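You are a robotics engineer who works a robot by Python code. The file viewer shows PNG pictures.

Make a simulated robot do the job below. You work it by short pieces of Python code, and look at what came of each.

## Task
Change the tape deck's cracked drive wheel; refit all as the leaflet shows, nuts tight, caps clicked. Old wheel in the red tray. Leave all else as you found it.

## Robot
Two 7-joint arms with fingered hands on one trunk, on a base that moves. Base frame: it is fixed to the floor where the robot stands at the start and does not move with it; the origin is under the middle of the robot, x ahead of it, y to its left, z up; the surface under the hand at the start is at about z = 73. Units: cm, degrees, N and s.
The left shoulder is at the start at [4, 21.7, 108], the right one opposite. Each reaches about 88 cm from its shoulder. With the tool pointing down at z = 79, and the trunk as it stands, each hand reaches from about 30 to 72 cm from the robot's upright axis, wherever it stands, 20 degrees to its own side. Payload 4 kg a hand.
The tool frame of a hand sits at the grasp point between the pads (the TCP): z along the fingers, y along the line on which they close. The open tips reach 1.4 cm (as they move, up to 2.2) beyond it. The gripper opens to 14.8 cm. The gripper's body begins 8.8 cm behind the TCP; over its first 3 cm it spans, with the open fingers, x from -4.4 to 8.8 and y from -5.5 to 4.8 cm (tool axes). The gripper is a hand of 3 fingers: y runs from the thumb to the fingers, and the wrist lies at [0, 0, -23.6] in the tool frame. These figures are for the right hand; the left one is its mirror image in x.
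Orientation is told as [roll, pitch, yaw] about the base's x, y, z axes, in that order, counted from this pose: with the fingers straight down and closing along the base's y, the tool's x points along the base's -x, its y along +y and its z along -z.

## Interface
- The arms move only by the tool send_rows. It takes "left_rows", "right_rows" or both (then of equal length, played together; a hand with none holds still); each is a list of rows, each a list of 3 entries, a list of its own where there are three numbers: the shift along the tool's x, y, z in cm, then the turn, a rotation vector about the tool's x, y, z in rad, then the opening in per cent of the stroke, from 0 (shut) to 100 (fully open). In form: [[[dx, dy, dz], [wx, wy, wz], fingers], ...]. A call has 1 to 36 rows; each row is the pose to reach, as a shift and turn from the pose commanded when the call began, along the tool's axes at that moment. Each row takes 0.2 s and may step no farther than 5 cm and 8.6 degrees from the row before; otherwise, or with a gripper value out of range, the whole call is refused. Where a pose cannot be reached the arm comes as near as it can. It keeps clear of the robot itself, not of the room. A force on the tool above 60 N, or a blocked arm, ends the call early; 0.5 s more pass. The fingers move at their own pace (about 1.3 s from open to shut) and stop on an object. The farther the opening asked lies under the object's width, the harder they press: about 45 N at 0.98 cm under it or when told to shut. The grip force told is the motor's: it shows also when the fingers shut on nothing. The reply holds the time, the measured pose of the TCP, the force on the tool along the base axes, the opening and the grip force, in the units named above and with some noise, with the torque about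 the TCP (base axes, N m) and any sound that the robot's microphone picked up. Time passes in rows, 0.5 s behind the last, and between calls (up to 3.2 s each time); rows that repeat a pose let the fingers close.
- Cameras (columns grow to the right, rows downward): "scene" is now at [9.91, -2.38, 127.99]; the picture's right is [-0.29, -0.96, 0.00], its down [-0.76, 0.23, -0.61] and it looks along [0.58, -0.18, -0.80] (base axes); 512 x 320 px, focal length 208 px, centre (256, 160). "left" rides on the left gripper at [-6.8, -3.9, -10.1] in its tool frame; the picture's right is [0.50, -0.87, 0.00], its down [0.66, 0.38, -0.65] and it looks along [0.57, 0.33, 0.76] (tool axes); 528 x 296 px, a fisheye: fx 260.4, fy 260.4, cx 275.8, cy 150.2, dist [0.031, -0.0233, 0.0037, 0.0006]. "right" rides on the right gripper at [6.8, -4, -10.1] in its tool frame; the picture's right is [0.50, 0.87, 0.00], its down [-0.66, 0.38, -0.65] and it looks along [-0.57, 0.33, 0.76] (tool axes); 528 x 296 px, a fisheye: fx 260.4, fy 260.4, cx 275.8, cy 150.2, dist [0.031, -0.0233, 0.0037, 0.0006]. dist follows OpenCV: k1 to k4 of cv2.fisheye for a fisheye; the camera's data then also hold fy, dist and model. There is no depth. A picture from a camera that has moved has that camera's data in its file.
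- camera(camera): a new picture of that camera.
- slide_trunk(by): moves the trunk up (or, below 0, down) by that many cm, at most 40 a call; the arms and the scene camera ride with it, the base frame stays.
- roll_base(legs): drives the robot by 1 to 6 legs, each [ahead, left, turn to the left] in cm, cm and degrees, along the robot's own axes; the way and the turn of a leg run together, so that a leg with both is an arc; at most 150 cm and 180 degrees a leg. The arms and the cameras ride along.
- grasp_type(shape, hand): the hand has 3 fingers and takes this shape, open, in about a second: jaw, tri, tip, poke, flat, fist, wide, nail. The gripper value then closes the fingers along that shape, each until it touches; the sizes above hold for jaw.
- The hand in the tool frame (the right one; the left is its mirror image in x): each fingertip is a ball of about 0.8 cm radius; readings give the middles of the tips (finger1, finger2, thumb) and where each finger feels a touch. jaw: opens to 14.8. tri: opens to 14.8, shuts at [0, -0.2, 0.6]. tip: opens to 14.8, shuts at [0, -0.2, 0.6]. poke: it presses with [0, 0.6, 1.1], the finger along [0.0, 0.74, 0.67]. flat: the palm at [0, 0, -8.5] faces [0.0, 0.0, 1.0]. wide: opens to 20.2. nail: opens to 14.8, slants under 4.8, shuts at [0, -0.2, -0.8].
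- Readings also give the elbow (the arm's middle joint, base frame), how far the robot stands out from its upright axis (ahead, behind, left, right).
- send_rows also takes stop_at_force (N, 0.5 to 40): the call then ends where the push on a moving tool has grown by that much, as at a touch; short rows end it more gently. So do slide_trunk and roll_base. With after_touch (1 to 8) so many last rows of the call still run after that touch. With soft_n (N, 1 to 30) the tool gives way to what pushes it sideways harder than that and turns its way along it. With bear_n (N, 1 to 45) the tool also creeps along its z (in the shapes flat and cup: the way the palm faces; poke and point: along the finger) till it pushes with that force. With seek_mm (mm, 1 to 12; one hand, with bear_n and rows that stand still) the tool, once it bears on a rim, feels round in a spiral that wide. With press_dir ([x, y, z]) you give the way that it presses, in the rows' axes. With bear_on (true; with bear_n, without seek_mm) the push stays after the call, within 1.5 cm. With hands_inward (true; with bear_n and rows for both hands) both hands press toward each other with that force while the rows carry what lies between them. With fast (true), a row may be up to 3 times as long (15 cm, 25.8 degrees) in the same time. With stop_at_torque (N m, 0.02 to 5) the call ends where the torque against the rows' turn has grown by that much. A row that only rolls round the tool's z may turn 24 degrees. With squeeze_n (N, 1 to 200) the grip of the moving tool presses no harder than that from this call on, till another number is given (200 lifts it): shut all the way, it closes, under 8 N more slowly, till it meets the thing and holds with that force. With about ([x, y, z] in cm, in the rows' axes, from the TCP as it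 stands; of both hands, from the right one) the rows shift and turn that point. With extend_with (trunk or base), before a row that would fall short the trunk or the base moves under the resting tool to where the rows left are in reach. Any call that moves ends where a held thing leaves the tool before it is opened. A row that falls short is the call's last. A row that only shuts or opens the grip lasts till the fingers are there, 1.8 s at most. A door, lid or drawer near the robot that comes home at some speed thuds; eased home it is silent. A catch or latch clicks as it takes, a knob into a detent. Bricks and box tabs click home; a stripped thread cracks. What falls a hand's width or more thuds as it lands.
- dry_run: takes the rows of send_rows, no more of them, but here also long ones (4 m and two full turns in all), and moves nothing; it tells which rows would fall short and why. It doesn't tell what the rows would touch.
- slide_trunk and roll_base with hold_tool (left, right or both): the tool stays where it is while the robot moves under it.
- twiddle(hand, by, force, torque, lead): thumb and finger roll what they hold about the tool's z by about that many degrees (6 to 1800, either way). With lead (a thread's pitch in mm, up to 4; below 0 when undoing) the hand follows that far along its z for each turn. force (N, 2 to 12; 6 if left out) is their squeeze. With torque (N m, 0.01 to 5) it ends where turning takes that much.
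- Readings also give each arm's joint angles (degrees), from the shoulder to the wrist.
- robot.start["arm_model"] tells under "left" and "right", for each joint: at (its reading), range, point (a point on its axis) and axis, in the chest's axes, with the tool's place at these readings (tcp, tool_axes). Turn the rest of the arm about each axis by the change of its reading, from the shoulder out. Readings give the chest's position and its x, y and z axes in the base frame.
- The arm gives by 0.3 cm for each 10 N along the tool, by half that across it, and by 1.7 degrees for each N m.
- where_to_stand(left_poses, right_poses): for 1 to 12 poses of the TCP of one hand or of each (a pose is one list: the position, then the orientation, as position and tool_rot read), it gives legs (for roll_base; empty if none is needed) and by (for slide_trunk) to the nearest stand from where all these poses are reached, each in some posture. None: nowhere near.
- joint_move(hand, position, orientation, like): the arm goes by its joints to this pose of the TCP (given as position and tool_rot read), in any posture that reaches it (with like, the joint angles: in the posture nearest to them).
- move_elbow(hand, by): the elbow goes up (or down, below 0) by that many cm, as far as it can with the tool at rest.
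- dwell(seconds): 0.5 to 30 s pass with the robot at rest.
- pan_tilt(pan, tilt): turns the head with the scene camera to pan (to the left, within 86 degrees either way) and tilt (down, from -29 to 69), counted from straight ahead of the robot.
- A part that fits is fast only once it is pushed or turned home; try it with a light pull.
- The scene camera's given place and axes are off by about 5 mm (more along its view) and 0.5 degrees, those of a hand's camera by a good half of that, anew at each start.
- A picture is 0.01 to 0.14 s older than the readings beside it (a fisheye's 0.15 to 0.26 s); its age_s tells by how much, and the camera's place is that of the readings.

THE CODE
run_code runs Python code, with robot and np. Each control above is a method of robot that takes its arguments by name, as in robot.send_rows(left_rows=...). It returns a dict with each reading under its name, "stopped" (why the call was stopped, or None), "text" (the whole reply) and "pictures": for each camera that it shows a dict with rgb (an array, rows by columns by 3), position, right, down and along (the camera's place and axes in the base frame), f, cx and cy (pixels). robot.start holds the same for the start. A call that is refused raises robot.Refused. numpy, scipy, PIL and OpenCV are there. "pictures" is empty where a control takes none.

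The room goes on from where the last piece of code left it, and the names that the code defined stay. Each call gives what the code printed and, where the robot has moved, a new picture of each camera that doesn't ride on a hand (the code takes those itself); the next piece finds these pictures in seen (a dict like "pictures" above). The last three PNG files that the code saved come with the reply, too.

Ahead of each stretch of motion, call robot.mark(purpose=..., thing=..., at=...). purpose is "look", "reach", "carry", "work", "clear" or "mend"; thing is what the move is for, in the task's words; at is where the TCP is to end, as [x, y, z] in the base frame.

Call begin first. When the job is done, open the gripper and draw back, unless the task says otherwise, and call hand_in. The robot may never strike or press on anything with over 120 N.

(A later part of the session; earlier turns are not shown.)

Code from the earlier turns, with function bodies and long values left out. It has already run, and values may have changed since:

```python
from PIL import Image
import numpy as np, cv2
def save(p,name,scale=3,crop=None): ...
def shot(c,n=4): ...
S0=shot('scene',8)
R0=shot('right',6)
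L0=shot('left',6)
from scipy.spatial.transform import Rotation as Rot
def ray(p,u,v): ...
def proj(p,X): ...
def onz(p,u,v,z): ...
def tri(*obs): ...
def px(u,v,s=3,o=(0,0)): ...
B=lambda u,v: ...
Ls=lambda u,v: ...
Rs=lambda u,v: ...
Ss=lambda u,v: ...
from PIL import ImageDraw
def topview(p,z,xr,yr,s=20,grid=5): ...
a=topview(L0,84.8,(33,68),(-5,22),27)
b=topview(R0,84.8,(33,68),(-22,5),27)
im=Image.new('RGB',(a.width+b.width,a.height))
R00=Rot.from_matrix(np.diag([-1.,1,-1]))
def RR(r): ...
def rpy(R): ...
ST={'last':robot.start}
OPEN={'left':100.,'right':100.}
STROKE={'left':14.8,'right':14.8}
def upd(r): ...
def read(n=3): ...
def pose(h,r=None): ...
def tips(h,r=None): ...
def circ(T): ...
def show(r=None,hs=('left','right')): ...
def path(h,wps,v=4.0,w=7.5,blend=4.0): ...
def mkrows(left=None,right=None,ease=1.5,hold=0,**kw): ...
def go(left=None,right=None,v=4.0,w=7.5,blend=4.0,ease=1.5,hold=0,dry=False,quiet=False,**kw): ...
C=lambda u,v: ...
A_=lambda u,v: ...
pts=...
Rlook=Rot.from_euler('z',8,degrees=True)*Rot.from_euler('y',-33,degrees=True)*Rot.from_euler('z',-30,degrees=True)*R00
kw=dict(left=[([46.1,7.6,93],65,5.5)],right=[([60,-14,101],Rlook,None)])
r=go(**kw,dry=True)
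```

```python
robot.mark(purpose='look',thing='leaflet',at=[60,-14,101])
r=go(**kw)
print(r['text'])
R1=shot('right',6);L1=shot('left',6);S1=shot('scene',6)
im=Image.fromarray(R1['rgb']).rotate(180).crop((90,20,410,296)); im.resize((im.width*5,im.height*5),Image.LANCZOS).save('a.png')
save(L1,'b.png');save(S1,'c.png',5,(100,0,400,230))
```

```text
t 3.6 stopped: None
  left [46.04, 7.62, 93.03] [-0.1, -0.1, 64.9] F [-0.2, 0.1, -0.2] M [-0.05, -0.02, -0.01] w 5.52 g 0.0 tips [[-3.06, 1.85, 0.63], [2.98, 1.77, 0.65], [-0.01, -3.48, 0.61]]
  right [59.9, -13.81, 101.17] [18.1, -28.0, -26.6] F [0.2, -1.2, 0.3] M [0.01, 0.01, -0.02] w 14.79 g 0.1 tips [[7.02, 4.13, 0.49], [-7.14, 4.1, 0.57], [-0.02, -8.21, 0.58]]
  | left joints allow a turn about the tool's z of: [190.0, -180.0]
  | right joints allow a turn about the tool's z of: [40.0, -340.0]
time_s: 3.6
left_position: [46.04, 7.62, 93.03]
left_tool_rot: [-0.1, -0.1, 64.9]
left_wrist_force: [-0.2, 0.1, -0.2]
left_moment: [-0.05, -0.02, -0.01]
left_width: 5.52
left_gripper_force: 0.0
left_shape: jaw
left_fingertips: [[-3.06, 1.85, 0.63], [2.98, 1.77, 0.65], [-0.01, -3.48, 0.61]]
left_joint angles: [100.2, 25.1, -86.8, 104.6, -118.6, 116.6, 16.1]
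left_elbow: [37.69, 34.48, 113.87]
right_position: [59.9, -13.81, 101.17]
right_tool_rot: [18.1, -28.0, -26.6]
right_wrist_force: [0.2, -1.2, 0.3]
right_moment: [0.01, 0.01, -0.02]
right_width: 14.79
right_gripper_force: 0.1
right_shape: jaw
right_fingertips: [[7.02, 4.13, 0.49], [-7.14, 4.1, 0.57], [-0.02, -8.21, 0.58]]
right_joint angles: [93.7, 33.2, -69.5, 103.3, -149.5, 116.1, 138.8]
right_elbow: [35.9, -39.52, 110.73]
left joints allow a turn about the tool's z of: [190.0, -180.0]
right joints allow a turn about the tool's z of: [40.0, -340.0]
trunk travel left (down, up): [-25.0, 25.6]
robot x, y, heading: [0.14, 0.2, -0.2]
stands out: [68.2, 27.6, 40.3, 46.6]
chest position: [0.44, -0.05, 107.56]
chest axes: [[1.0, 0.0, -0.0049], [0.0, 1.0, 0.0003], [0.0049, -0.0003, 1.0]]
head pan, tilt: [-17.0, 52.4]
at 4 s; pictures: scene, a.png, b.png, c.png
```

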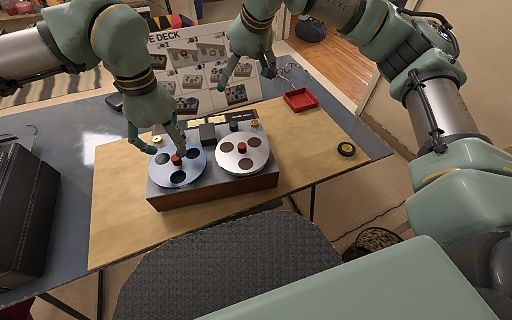

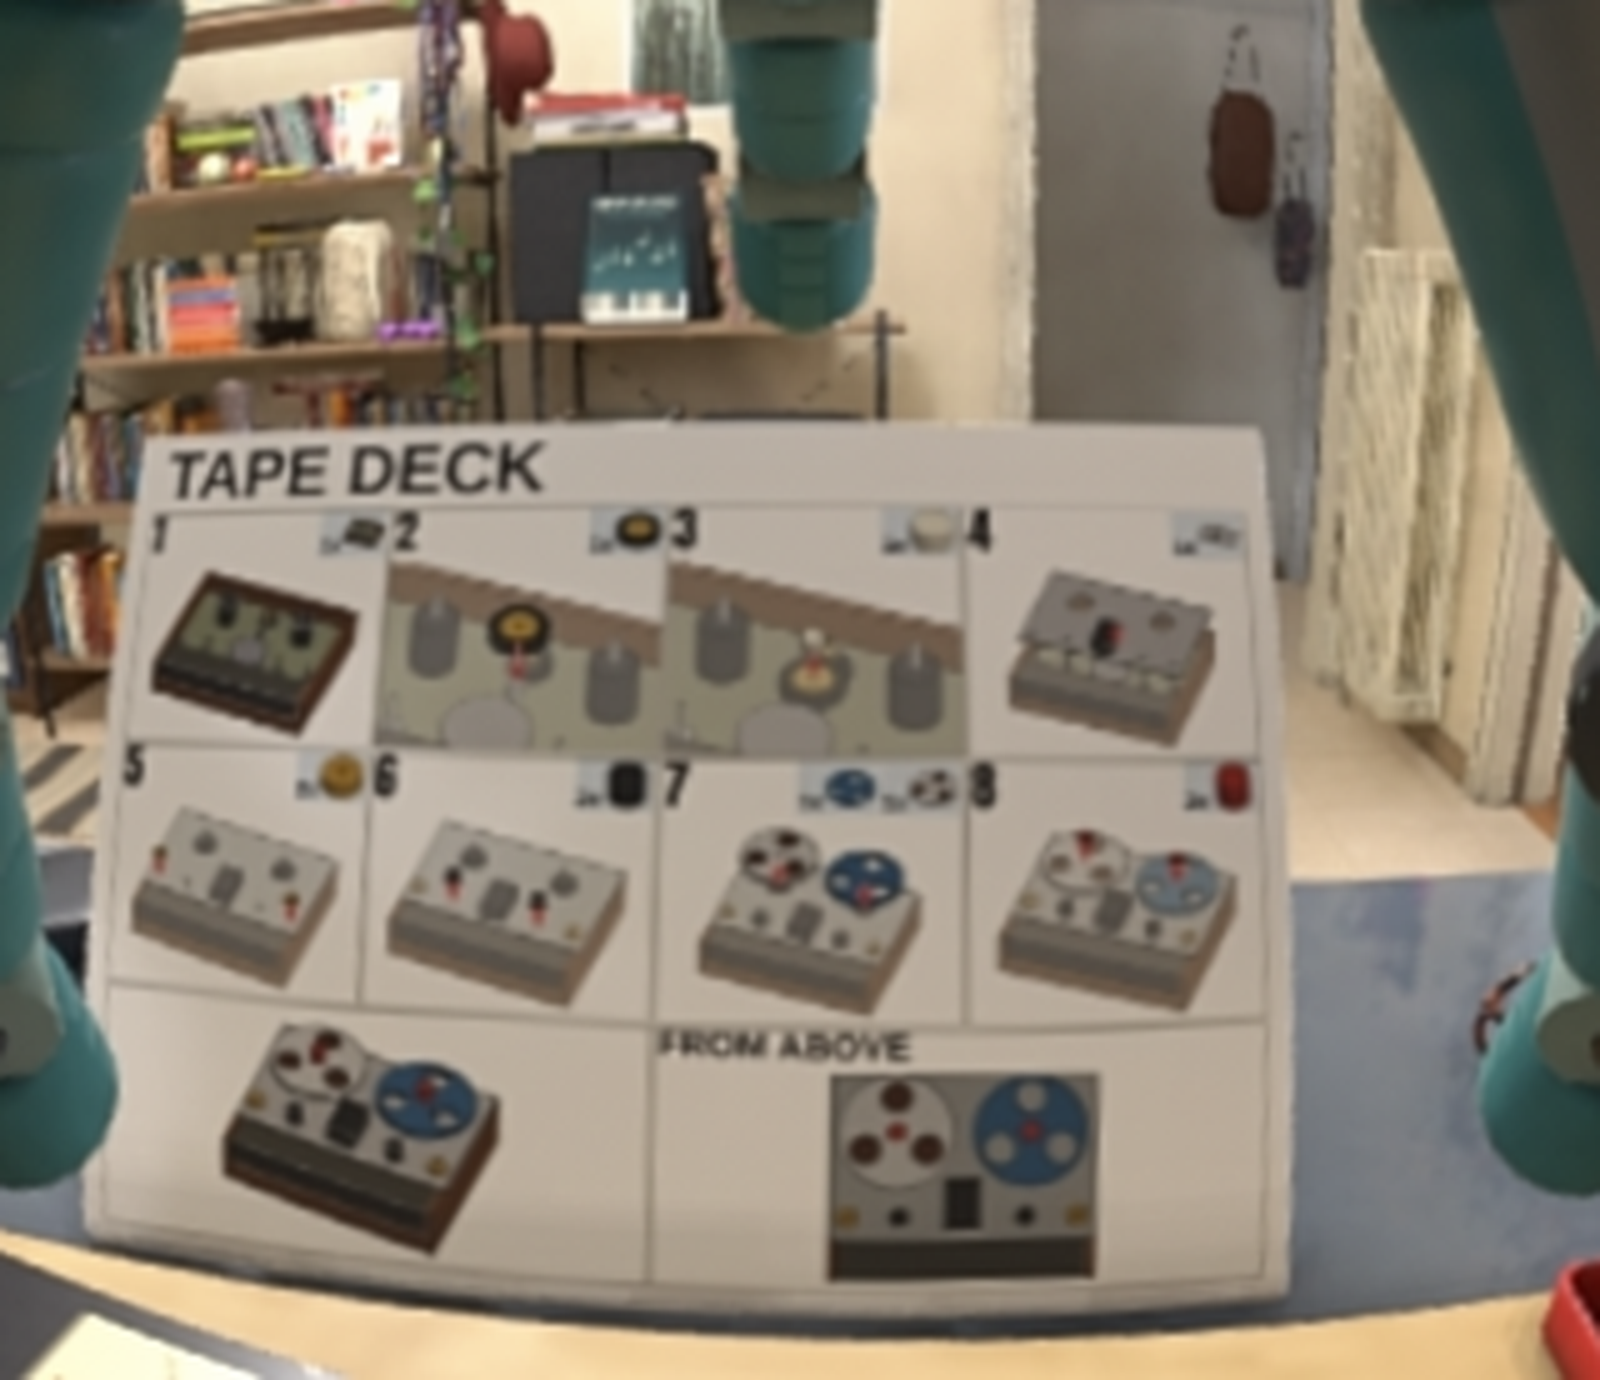

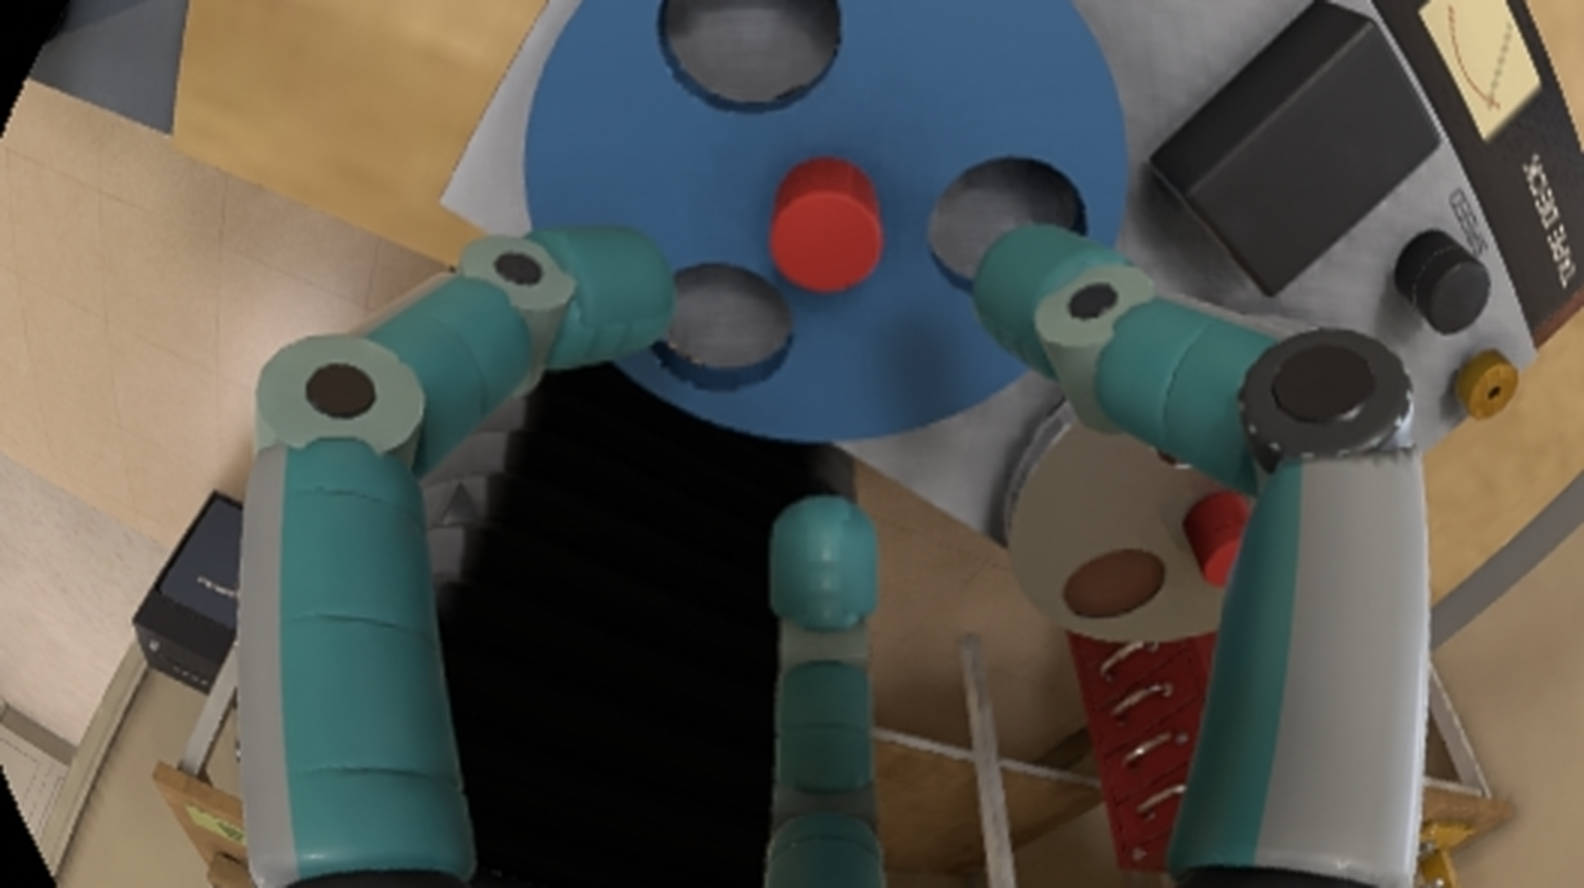

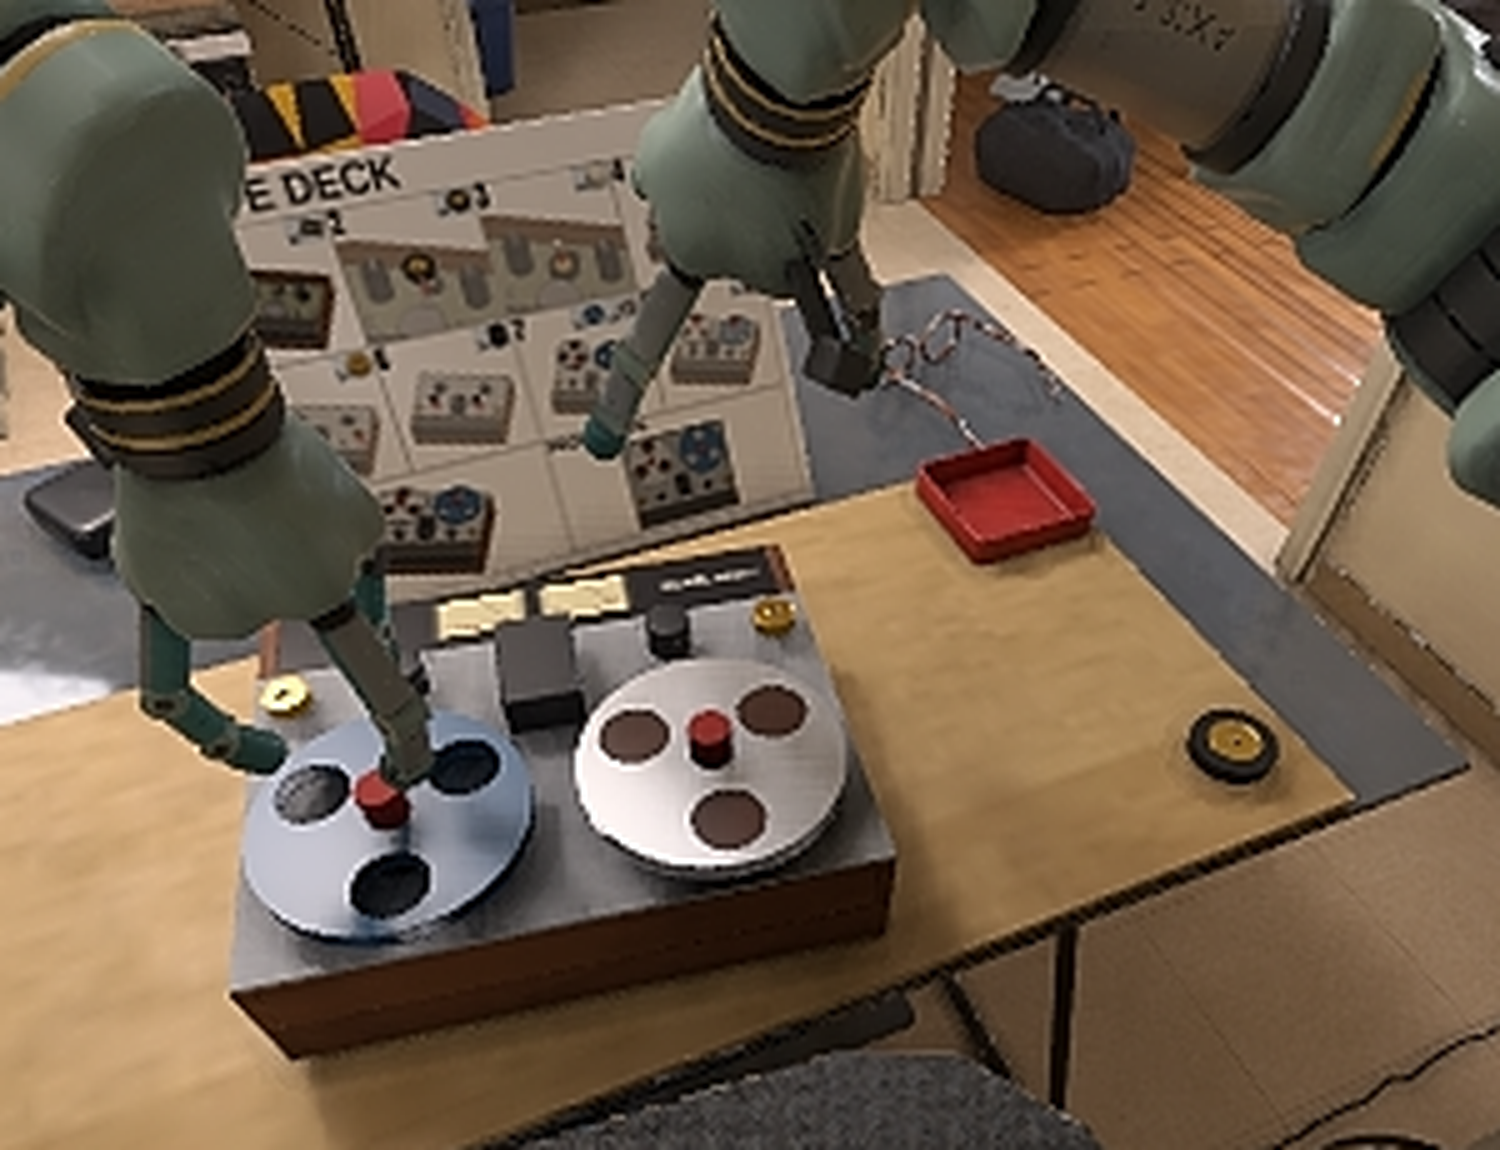

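```python
save(L0,'a.png',6,(170,0,440,185)); save(L1,'b.png',5,(140,0,528,220)); save(R0,'c.png',8,(230,55,440,250))
```

```text
at 4 s; pictures: a.png, b.png, c.png
```

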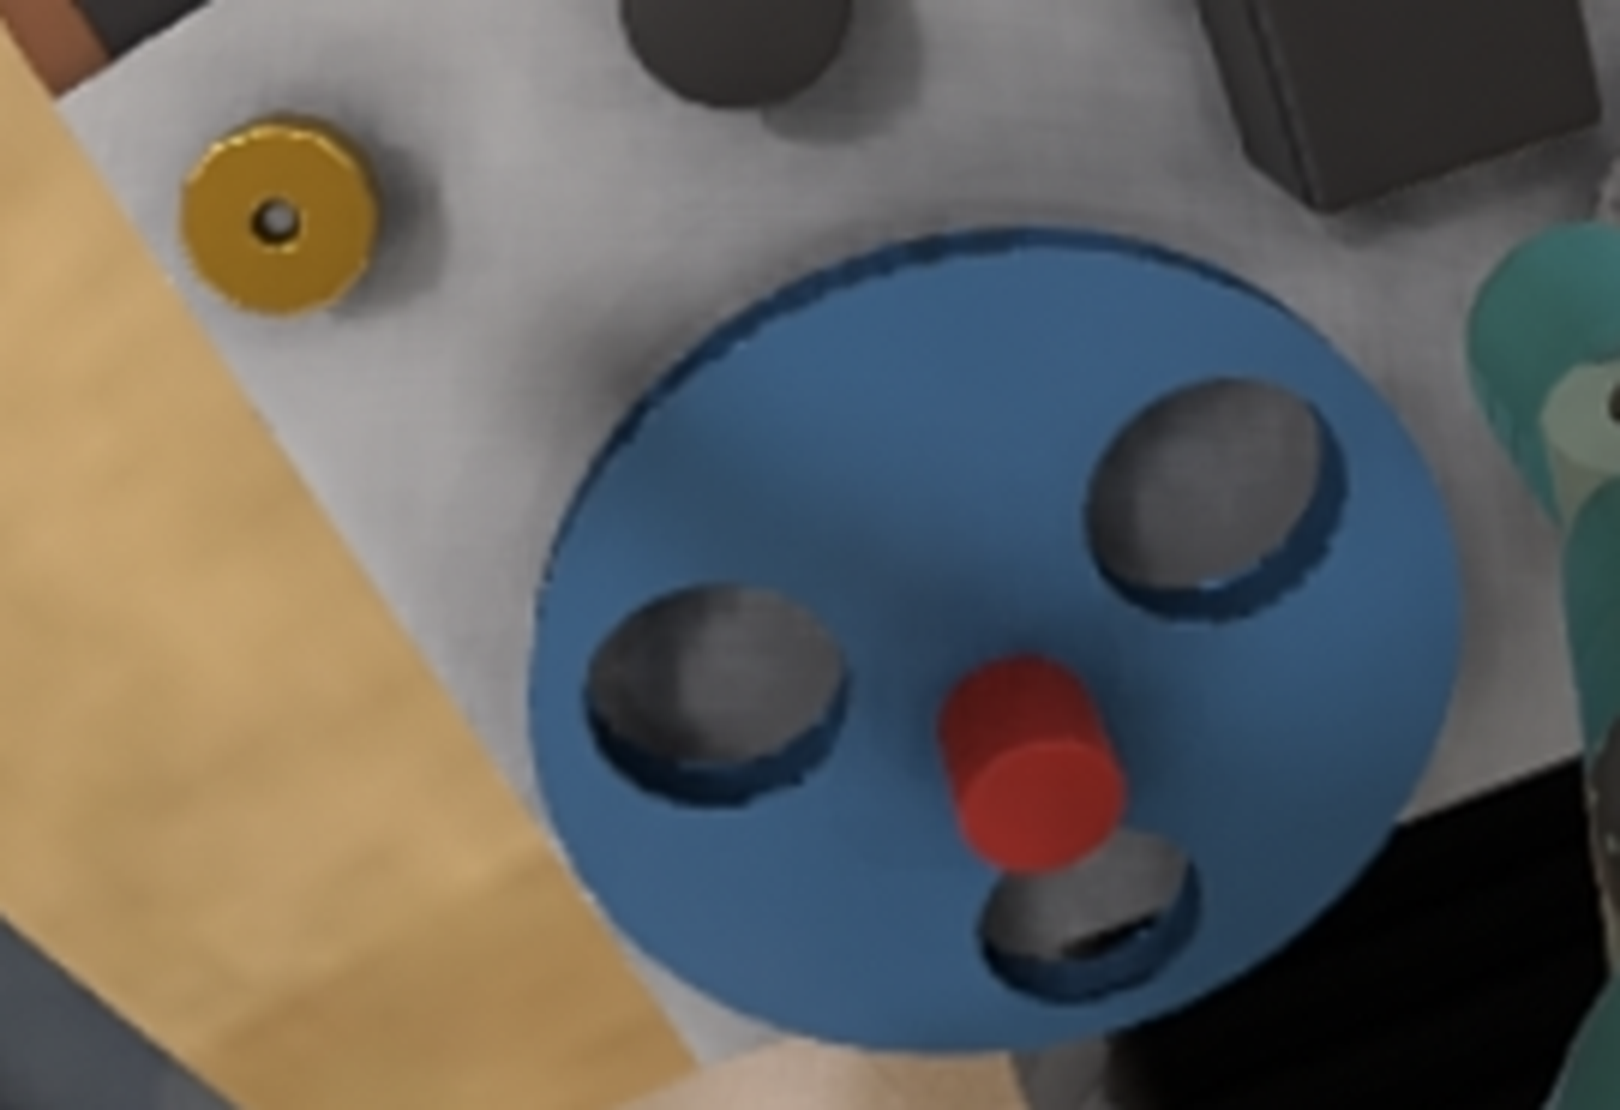

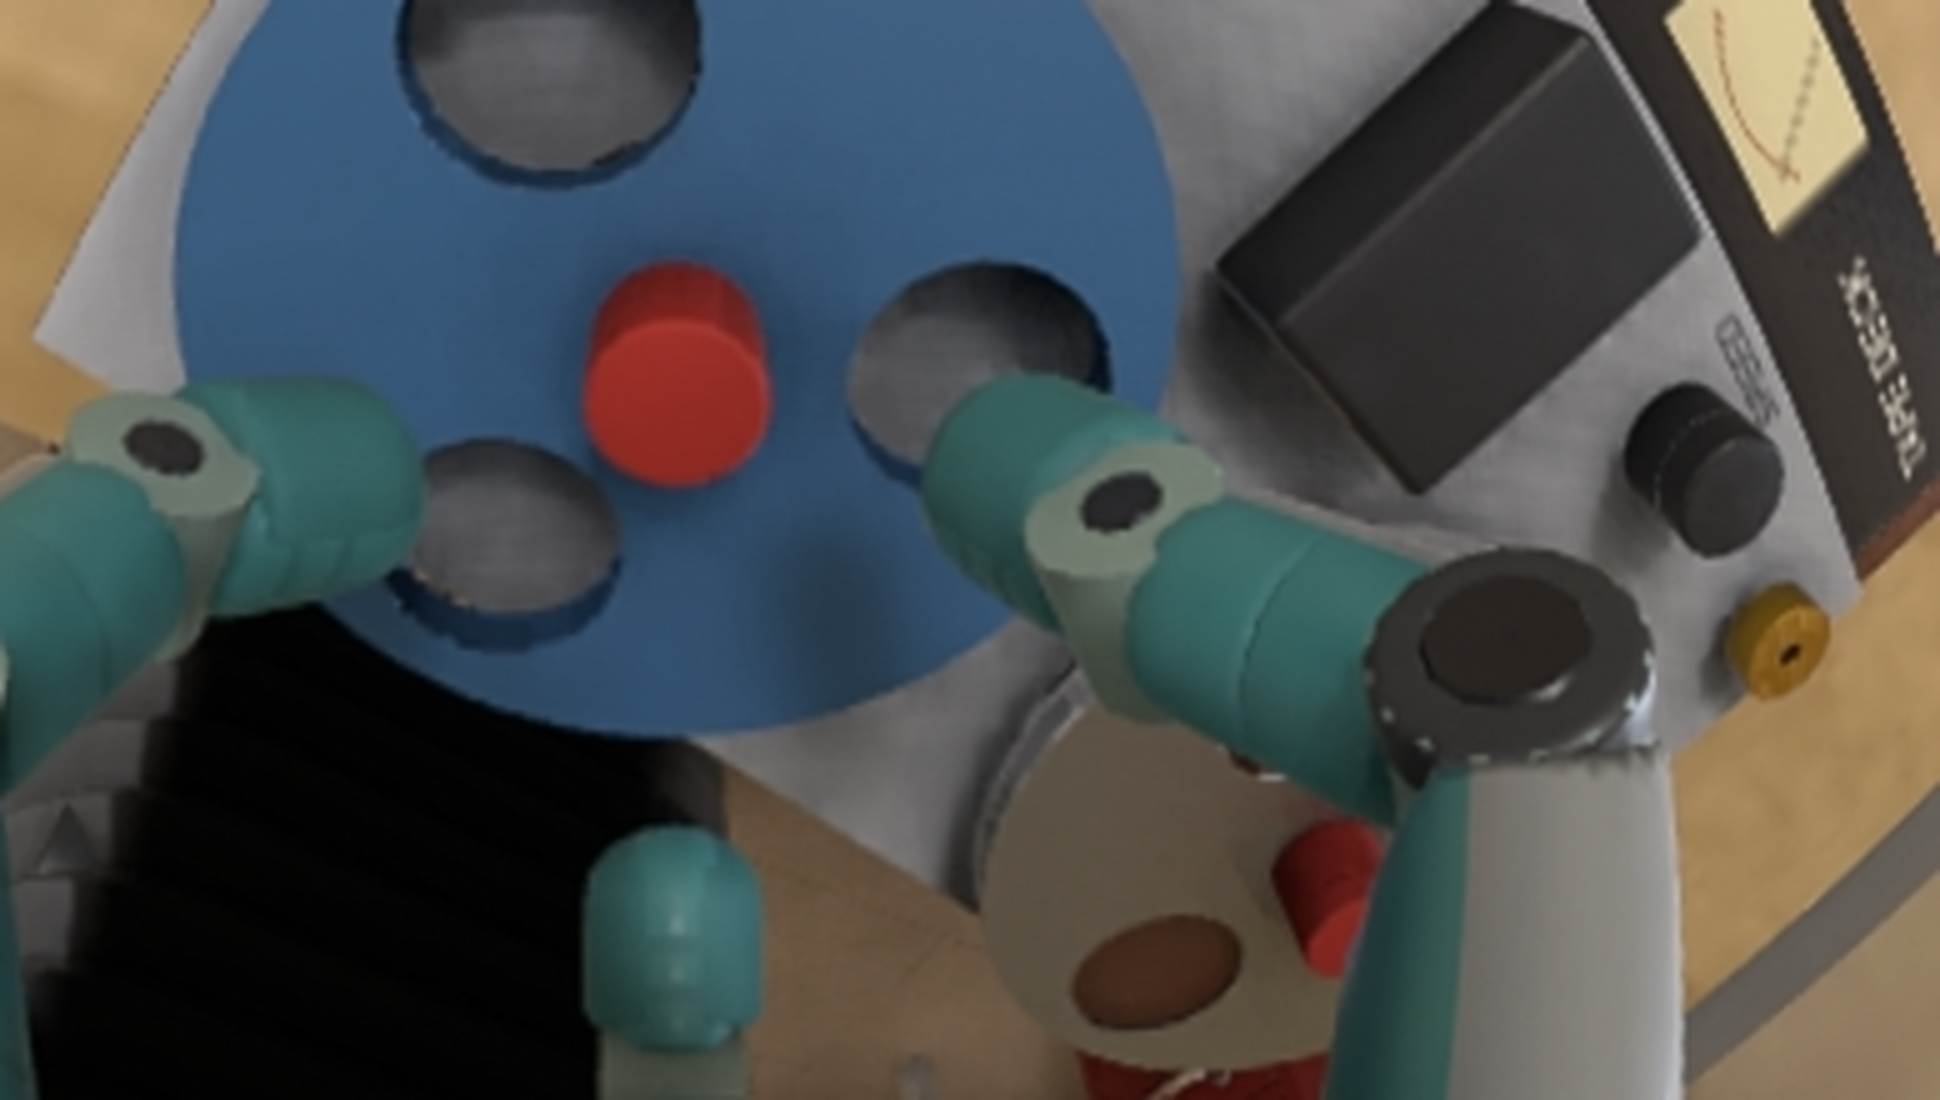

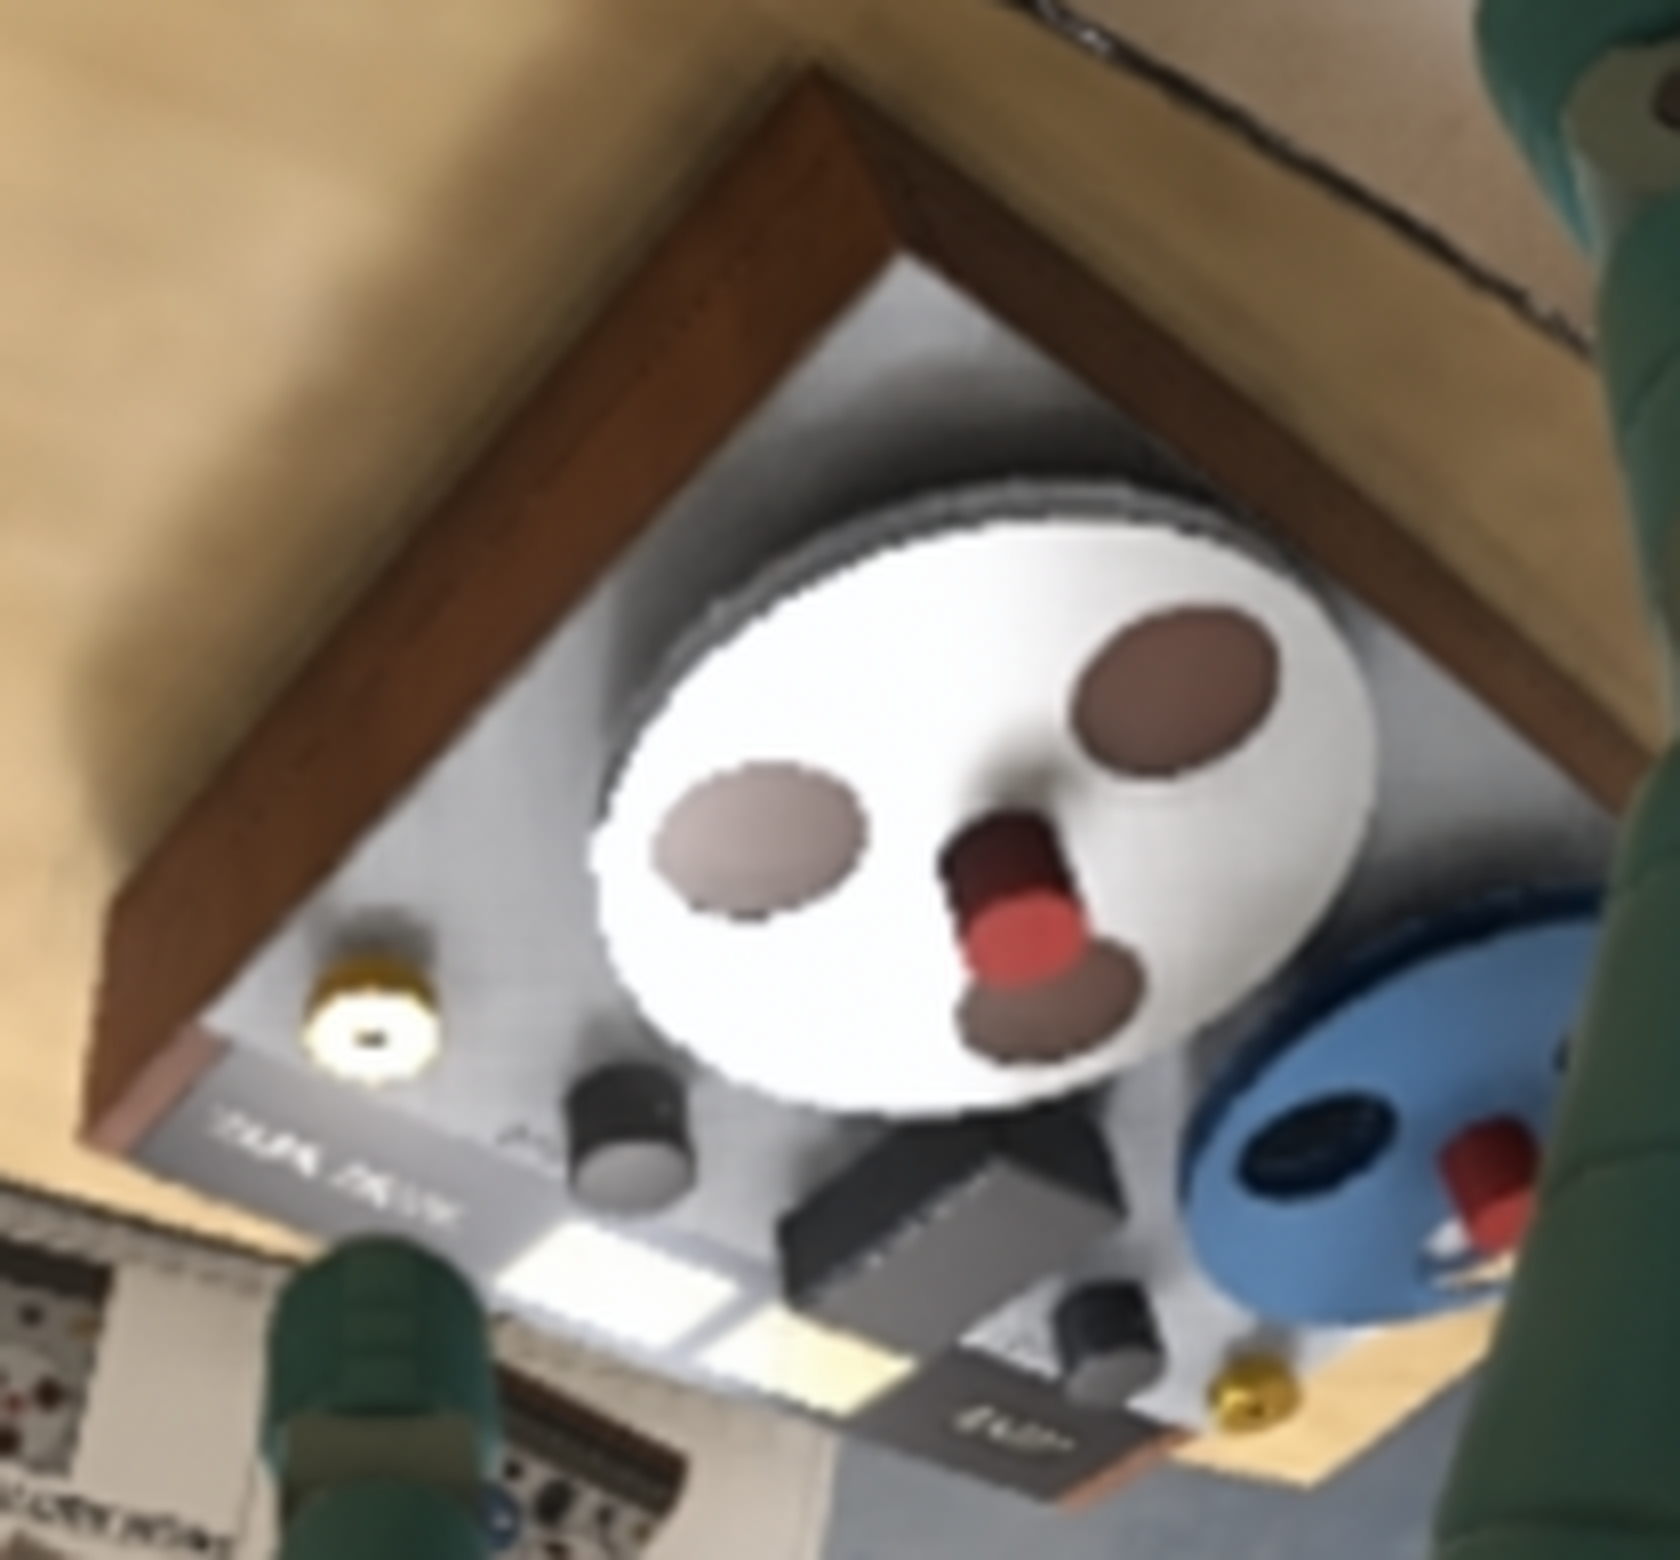

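```python
from scipy.optimize import least_squares
for p,c in ((S0,'scene'),(S1,'scene'),(L0,'left'),(L1,'left'),(R0,'right'),(R1,'right')): p['cam']=c
_shot=shot
def shot(c,n=4):
    p=_shot(c,n); p['cam']=c; return p
def V(p,s,o=(0,0)): return lambda u,v:(p,)+px(u,v,s,o)
l0=V(L0,6,(170,0)); l1=V(L1,5,(140,0)); r0=V(R0,8,(230,55)); s1=V(S1,5,(100,0))
OBS={
'capL':[B(372,528),l0(1041,806),l1(677,403)],
'capR':[B(960,415),Ls(1520,218),r0(1026,940),s1(709,726)],
'nutL':[B(202,357),l0(276,222),r0(1255,1403),s1(285,693)],
'nutR':[B(1076,207),r0(372,1037),l1(1790,653),s1(774,611)],
'knobL':[B(403,305),r0(1113,1372)],
'knobR':[B(886,225),r0(632,1177),l1(1732,497)],
'pNL':[B(102,892),l0(702,1069),l1(33,337),s1(230,992)],
'pNR':[B(1297,648),r0(903,252),s1(897,857)],
'pFL':[l0(55,100),r0(1183,1428)],
'pFR':[r0(200,1022),l1(1862,592)],
'hNL':[l0(1322,212),l1(1283,328),r0(1127,1218),B(594,372)],
'hNR':[l0(1600,122),l1(1420,494),r0(998,1155),B(728,345)],
'hFL':[l1(1588,35),B(578,236)],
'hFR':[l1(1701,238),r0(790,1305),B(708,215)],
'hNLb':[l0(1246,158),l1(1216,268),B(605,425)],
'holeB1':[l0(717,695),B(248,537)],
'holeB2':[l0(1217,500),B(520,488),r0(1317,1144),l1(980,383)],
'holeB3':[l0(1090,914),B(391,698),l1(500,545)],
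'holeW1':[B(826,431),r0(1050,1003),Ls(1393,148)],
'holeW2':[B(1072,386),r0(760,840),Ls(1558,97)],
'holeW3':[B(995,580),r0(1175,690),Ls(1481,296),l1(1157,971)],
'matNL':[Ss(266,812),Ls(695,606),V(L1,3)(172,134)],
'matFL':[Ss(289,441),Ls(165,131)],
'wheel':[s1(1237,741),Rs(450,56)],
'deckNRb':[B(1275,782),r0(815,62)],
}
KNOWN={}
CAL={c:np.zeros(6) for c in ('scene','left','right')}
def cor(p,e=None):
    e=CAL[p['cam']] if e is None else e
    M=np.array([p['right'],p['down'],p['along']]).T
    q=dict(p); q['position']=np.array(p['position'])+M@e[:3]; M2=M@Rot.from_rotvec(np.radians(e[3:])).as_matrix()
    q['right'],q['down'],q['along']=M2.T; return q
def bundle(verbose=True):
    names=list(OBS); cs=list(CAL)
    X0=np.array([tri(*OBS[n])[0] if len(OBS[n])>1 else KNOWN[n][0] for n in names])
    sg={'scene':np.array([.5,.5,.9,.5,.5,.5]),'left':np.array([.25,.25,.4,.3,.3,.3]),'right':np.array([.25,.25,.4,.3,.3,.3])}
    def res(x):
        E={c:x[6*i:6*i+6] for i,c in enumerate(cs)}; X=x[18:].reshape(-1,3); out=[E[c]/sg[c] for c in cs]
        for n,Xi in zip(names,X):
            for p,u,v in OBS[n]: out.append((proj(cor(p,E[p['cam']]),Xi)[0]-[u,v])/0.5)
            if n in KNOWN: out.append((Xi-KNOWN[n][0])/np.array(KNOWN[n][1]))
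        return np.concatenate(out)
    s=least_squares(res,np.r_[np.zeros(18),X0.ravel()],loss='soft_l1')
    for i,c in enumerate(cs): CAL[c]=s.x[6*i:6*i+6]
    PT={n:X for n,X in zip(names,s.x[18:].reshape(-1,3))}
    if verbose:
        for c in cs: print(c,CAL[c].round(2))
        for n in names: print(n,PT[n].round(2),[round(float(np.linalg.norm(proj(cor(p),PT[n])[0]-[u,v])),1) for p,u,v in OBS[n]])
    return PT
PT=bundle()
```

```text
scene [-0.22 -0.25 -1.    0.02  0.1   0.51]
left [ 0.07 -0.03  0.43 -0.03 -0.03  0.04]
right [-0.1   0.07  0.05 -0.43  0.22  0.02]
capL [46.39  7.79 87.65] [0.5, 0.2, 0.1]
capR [45.33 -8.98 87.69] [0.4, 0.5, 0.2, 0.4]
nutL [57.96 13.11 84.53] [0.0, 0.1, 0.3, 0.3]
nutR [ 56.11 -15.93  84.56] [0.1, 0.2, 0.1, 0.1]
knobL [57.6   6.54 85.3 ] [0.1, 0.1]
knobR [56.5  -9.36 85.35] [0.3, 0.3, 0.1]
pNL [39.81 16.63 83.18] [0.0, 0.0, 0.0, 0.1]
pNR [ 37.57 -16.99  83.  ] [0.1, 0.1, 0.1]
pFL [61.11 15.19 83.  ] [0.2, 3.3]
pFR [ 58.97 -18.43  83.09] [0.0, 0.0]
hNL [52.06  1.06 85.97] [0.3, 0.2, 0.1, 0.2]
hNR [51.76 -3.18 85.91] [0.5, 0.4, 0.5, 0.5]
hFL [58.77  0.55 85.73] [0.1, 0.5]
hFR [58.44 -3.68 85.77] [0.3, 0.4, 0.5]
hNLb [52.06  1.15 83.33] [0.6, 1.4, 0.4]
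holeB1 [48.98 11.5  85.51] [0.1, 0.6]
holeB2 [48.43  3.78 85.48] [0.5, 0.2, 0.4, 0.3]
holeB3 [41.99  8.09 85.49] [0.2, 0.2, 0.2]
holeW1 [47.97 -5.5  85.58] [0.6, 1.2, 0.5]
holeW2 [ 47.32 -13.09  85.48] [0.2, 0.1, 0.0]
holeW3 [40.84 -8.83 85.5 ] [0.2, 0.3, 0.4, 0.2]
matNL [30.46 33.49 73.96] [0.6, 0.6, 0.3]
matFL [71.71 36.83 74.45] [0.3, 0.1]
wheel [ 43.57 -43.96  76.27] [0.2, 0.1]
deckNRb [ 37.54 -16.96  75.12] [0.2, 0.1]
at 4 s; pictures: none, as the robot has not moved
```

```python
robot.mark(purpose='reach',thing='red reel caps',at=[46.35,7.78,87.35])
r=go(left=[([46.35,7.78,91],65,4.5),([46.35,7.78,87.35],65,4.0)],right=[([45.3,-9.0,93],-10,4.5)])
L2=shot('left');R2=shot('right')
save(L2,'a.png');save(R2,'b.png')
```

```text
t 5.6 stopped: None
  left [46.37, 7.84, 87.18] [-0.1, -0.1, 64.9] F [-0.4, -0.1, 0.3] M [-0.01, 0.01, -0.01] w 4.06 g 0.0 tips [[-2.4, 1.44, 0.6], [2.41, 1.4, 0.6], [-0.04, -2.77, 0.51]]
  right [45.18, -8.97, 92.78] [-0.1, -0.3, -9.9] F [0.2, 0.2, -0.3] M [0.03, -0.01, -0.04] w 5.07 g 0.1 tips [[2.7, 1.49, 0.6], [-2.71, 1.43, 0.61], [0.07, -3.53, 0.54]]
  | left joints allow a turn about the tool's z of: [200.0, -180.0]
  | right joints allow a turn about the tool's z of: [60.0, -320.0]
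at 6 s; pictures: scene, a.png, b.png
```

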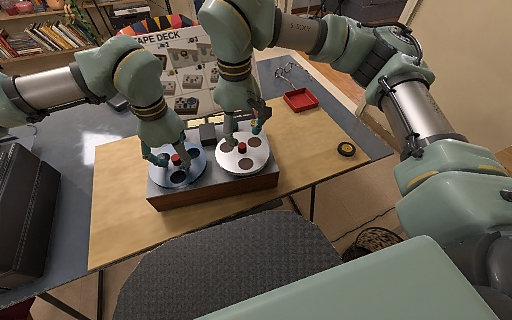

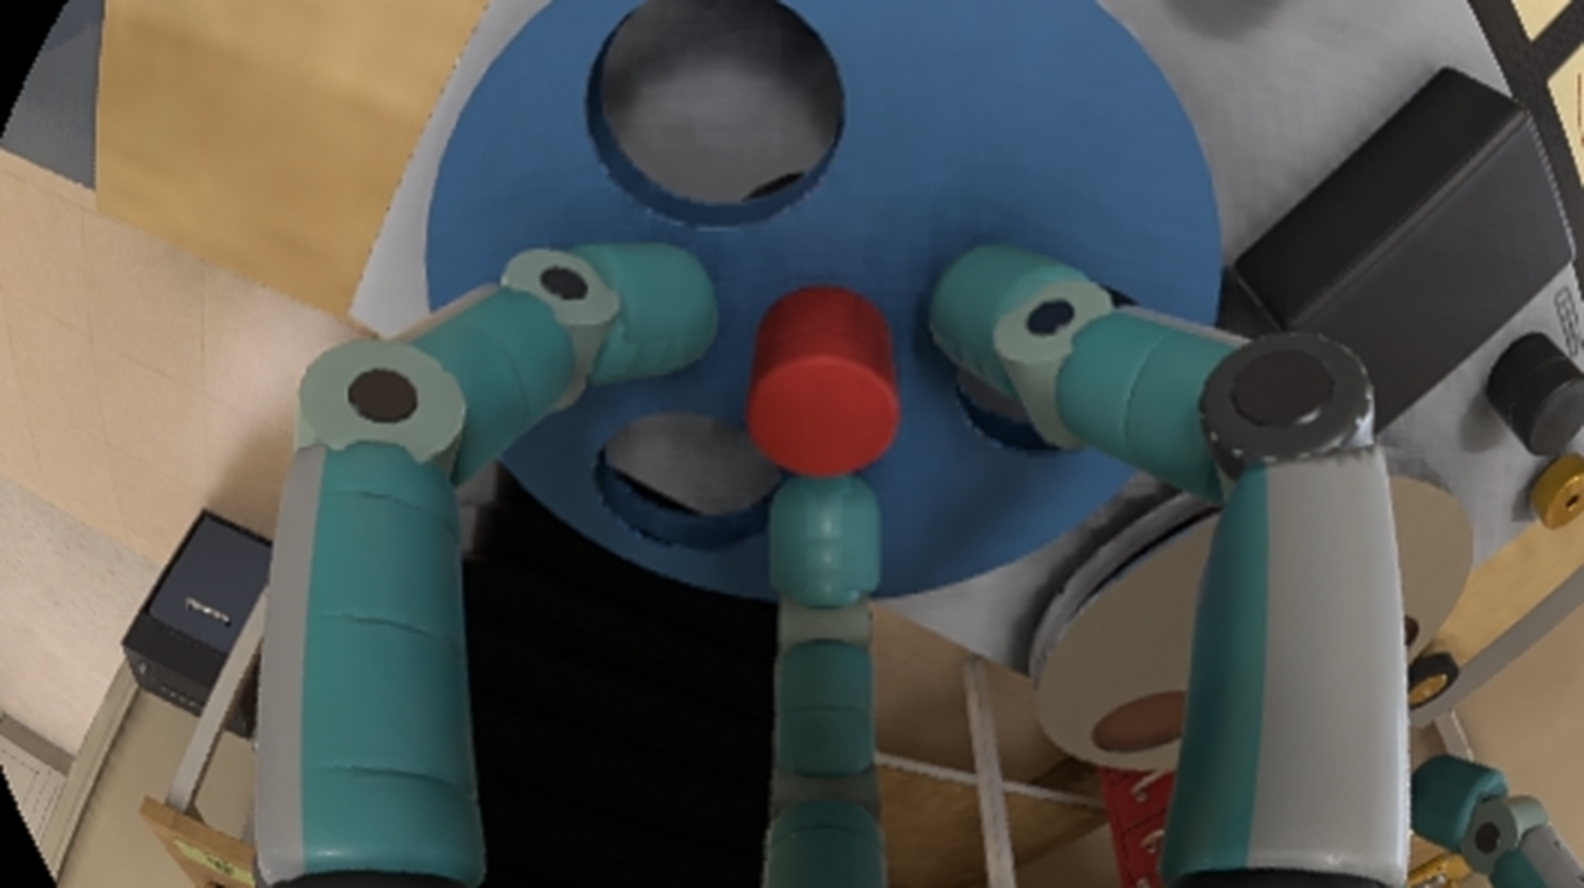

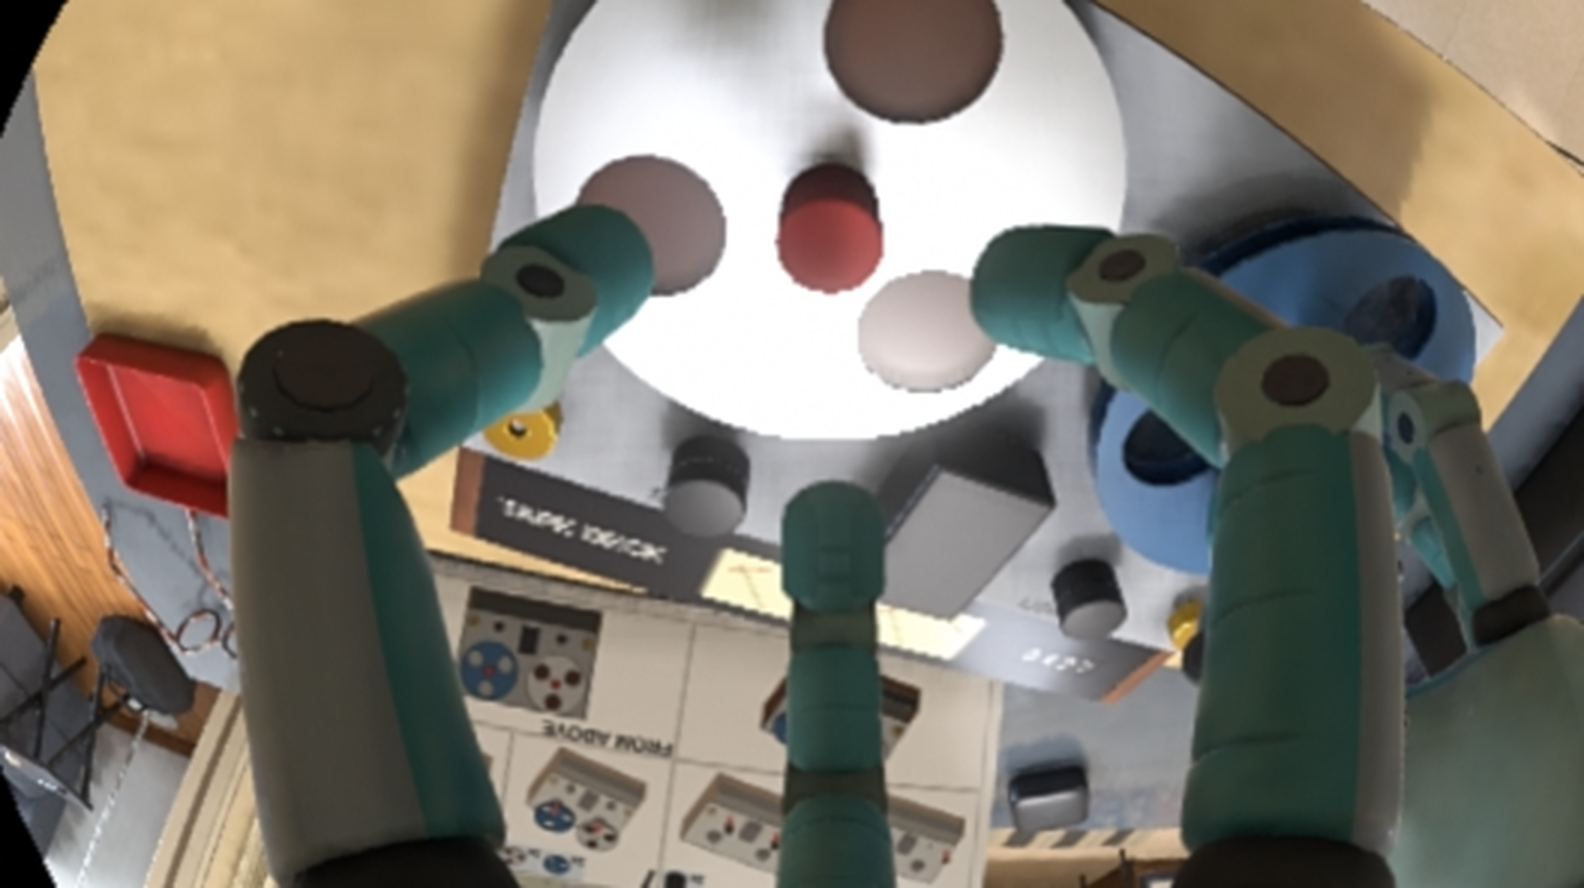

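```python
def camM(p): return np.array([p['right'],p['down'],p['along']]).T
for p in (L0,R0,L1,R1,L2,R2): print(p['position'],p['along'])
for i in range(4):
    p=robot.camera(camera='right')['pictures']['right']; print(p['position'],p['along'],p['right'])
for h,p,r in (('left',L0,robot.start),('right',R0,robot.start),('left',L2,ST['last']),('right',R2,ST['last'])):
    q,Q=pose(h,r); print(h,Q.inv().apply(p['position']-q).round(2),Q.inv().apply(p['along']).round(4),Q.inv().apply(p['right']).round(4))
print(ST['last']['text'])
```

```text
[ 60.77   6.13 105.04] [-0.5686  0.3269 -0.7548]
[ 29.   -31.7  112.14] [ 0.565   0.3264 -0.7577]
[ 52.51  12.08 103.17] [-0.5352 -0.3746 -0.7572]
[ 47.9  -15.55 105.49] [ 0.9504  0.1346 -0.2802]
[52.81 12.18 97.46] [-0.5352 -0.3719 -0.7585]
[ 37.8  -11.59 103.03] [ 0.6169  0.2224 -0.755 ]
[ 37.8  -11.59 103.03] [ 0.6169  0.2224 -0.755 ] [-0.3425  0.9395 -0.003 ]
[ 37.8  -11.59 103.03] [ 0.6169  0.2224 -0.755 ] [-0.3425  0.9395 -0.003 ]
[ 37.8  -11.59 103.03] [ 0.6169  0.2224 -0.755 ] [-0.3425  0.9395 -0.003 ]
[ 37.8  -11.59 103.03] [ 0.6169  0.2224 -0.755 ] [-0.3425  0.9395 -0.003 ]
left [ -6.77  -4.02 -10.13] [0.5673 0.3256 0.7564] [ 0.5004 -0.8658 -0.0025]
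right [  6.76  -3.83 -10.14] [-0.5644  0.3274  0.7577] [ 5.010e-01  8.654e-01 -7.000e-04]
left [ -6.68  -4.01 -10.26] [0.5651 0.3282 0.7569] [ 0.5001 -0.866   0.0022]
right [  6.77  -3.87 -10.28] [-0.5655  0.3265  0.7574] [ 0.4989  0.8666 -0.0011]
time_s: 5.6
left_position: [46.37, 7.84, 87.18]
left_tool_rot: [-0.1, -0.1, 64.9]
left_wrist_force: [-0.4, -0.1, 0.3]
left_moment: [-0.01, 0.01, -0.01]
left_width: 4.06
left_gripper_force: 0.0
left_shape: jaw
left_fingertips: [[-2.4, 1.44, 0.6], [2.41, 1.4, 0.6], [-0.04, -2.77, 0.51]]
left_joint angles: [94.1, 25.5, -89.1, 105.8, -122.6, 111.6, 19.0]
left_elbow: [38.2, 34.3, 110.27]
right_position: [45.18, -8.97, 92.78]
right_tool_rot: [-0.1, -0.3, -9.9]
right_wrist_force: [0.2, 0.2, -0.3]
right_moment: [0.03, -0.01, -0.04]
right_width: 5.07
right_gripper_force: 0.1
right_shape: jaw
right_fingertips: [[2.7, 1.49, 0.6], [-2.71, 1.43, 0.61], [0.07, -3.53, 0.54]]
right_joint angles: [91.9, 26.1, -75.3, 107.4, -132.1, 131.6, 134.1]
right_elbow: [37.77, -35.25, 109.57]
left joints allow a turn about the tool's z of: [200.0, -180.0]
right joints allow a turn about the tool's z of: [60.0, -320.0]
trunk travel left (down, up): [-25.0, 25.6]
robot x, y, heading: [0.14, 0.2, -0.2]
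stands out: [55.4, 27.6, 40.4, 41.8]
chest position: [0.44, -0.01, 107.56]
chest axes: [[1.0, 0.0, -0.0048], [0.0, 1.0, 0.0], [0.0048, 0.0, 1.0]]
head pan, tilt: [-17.0, 52.4]
at 6 s; pictures: none, as the robot has not moved
```

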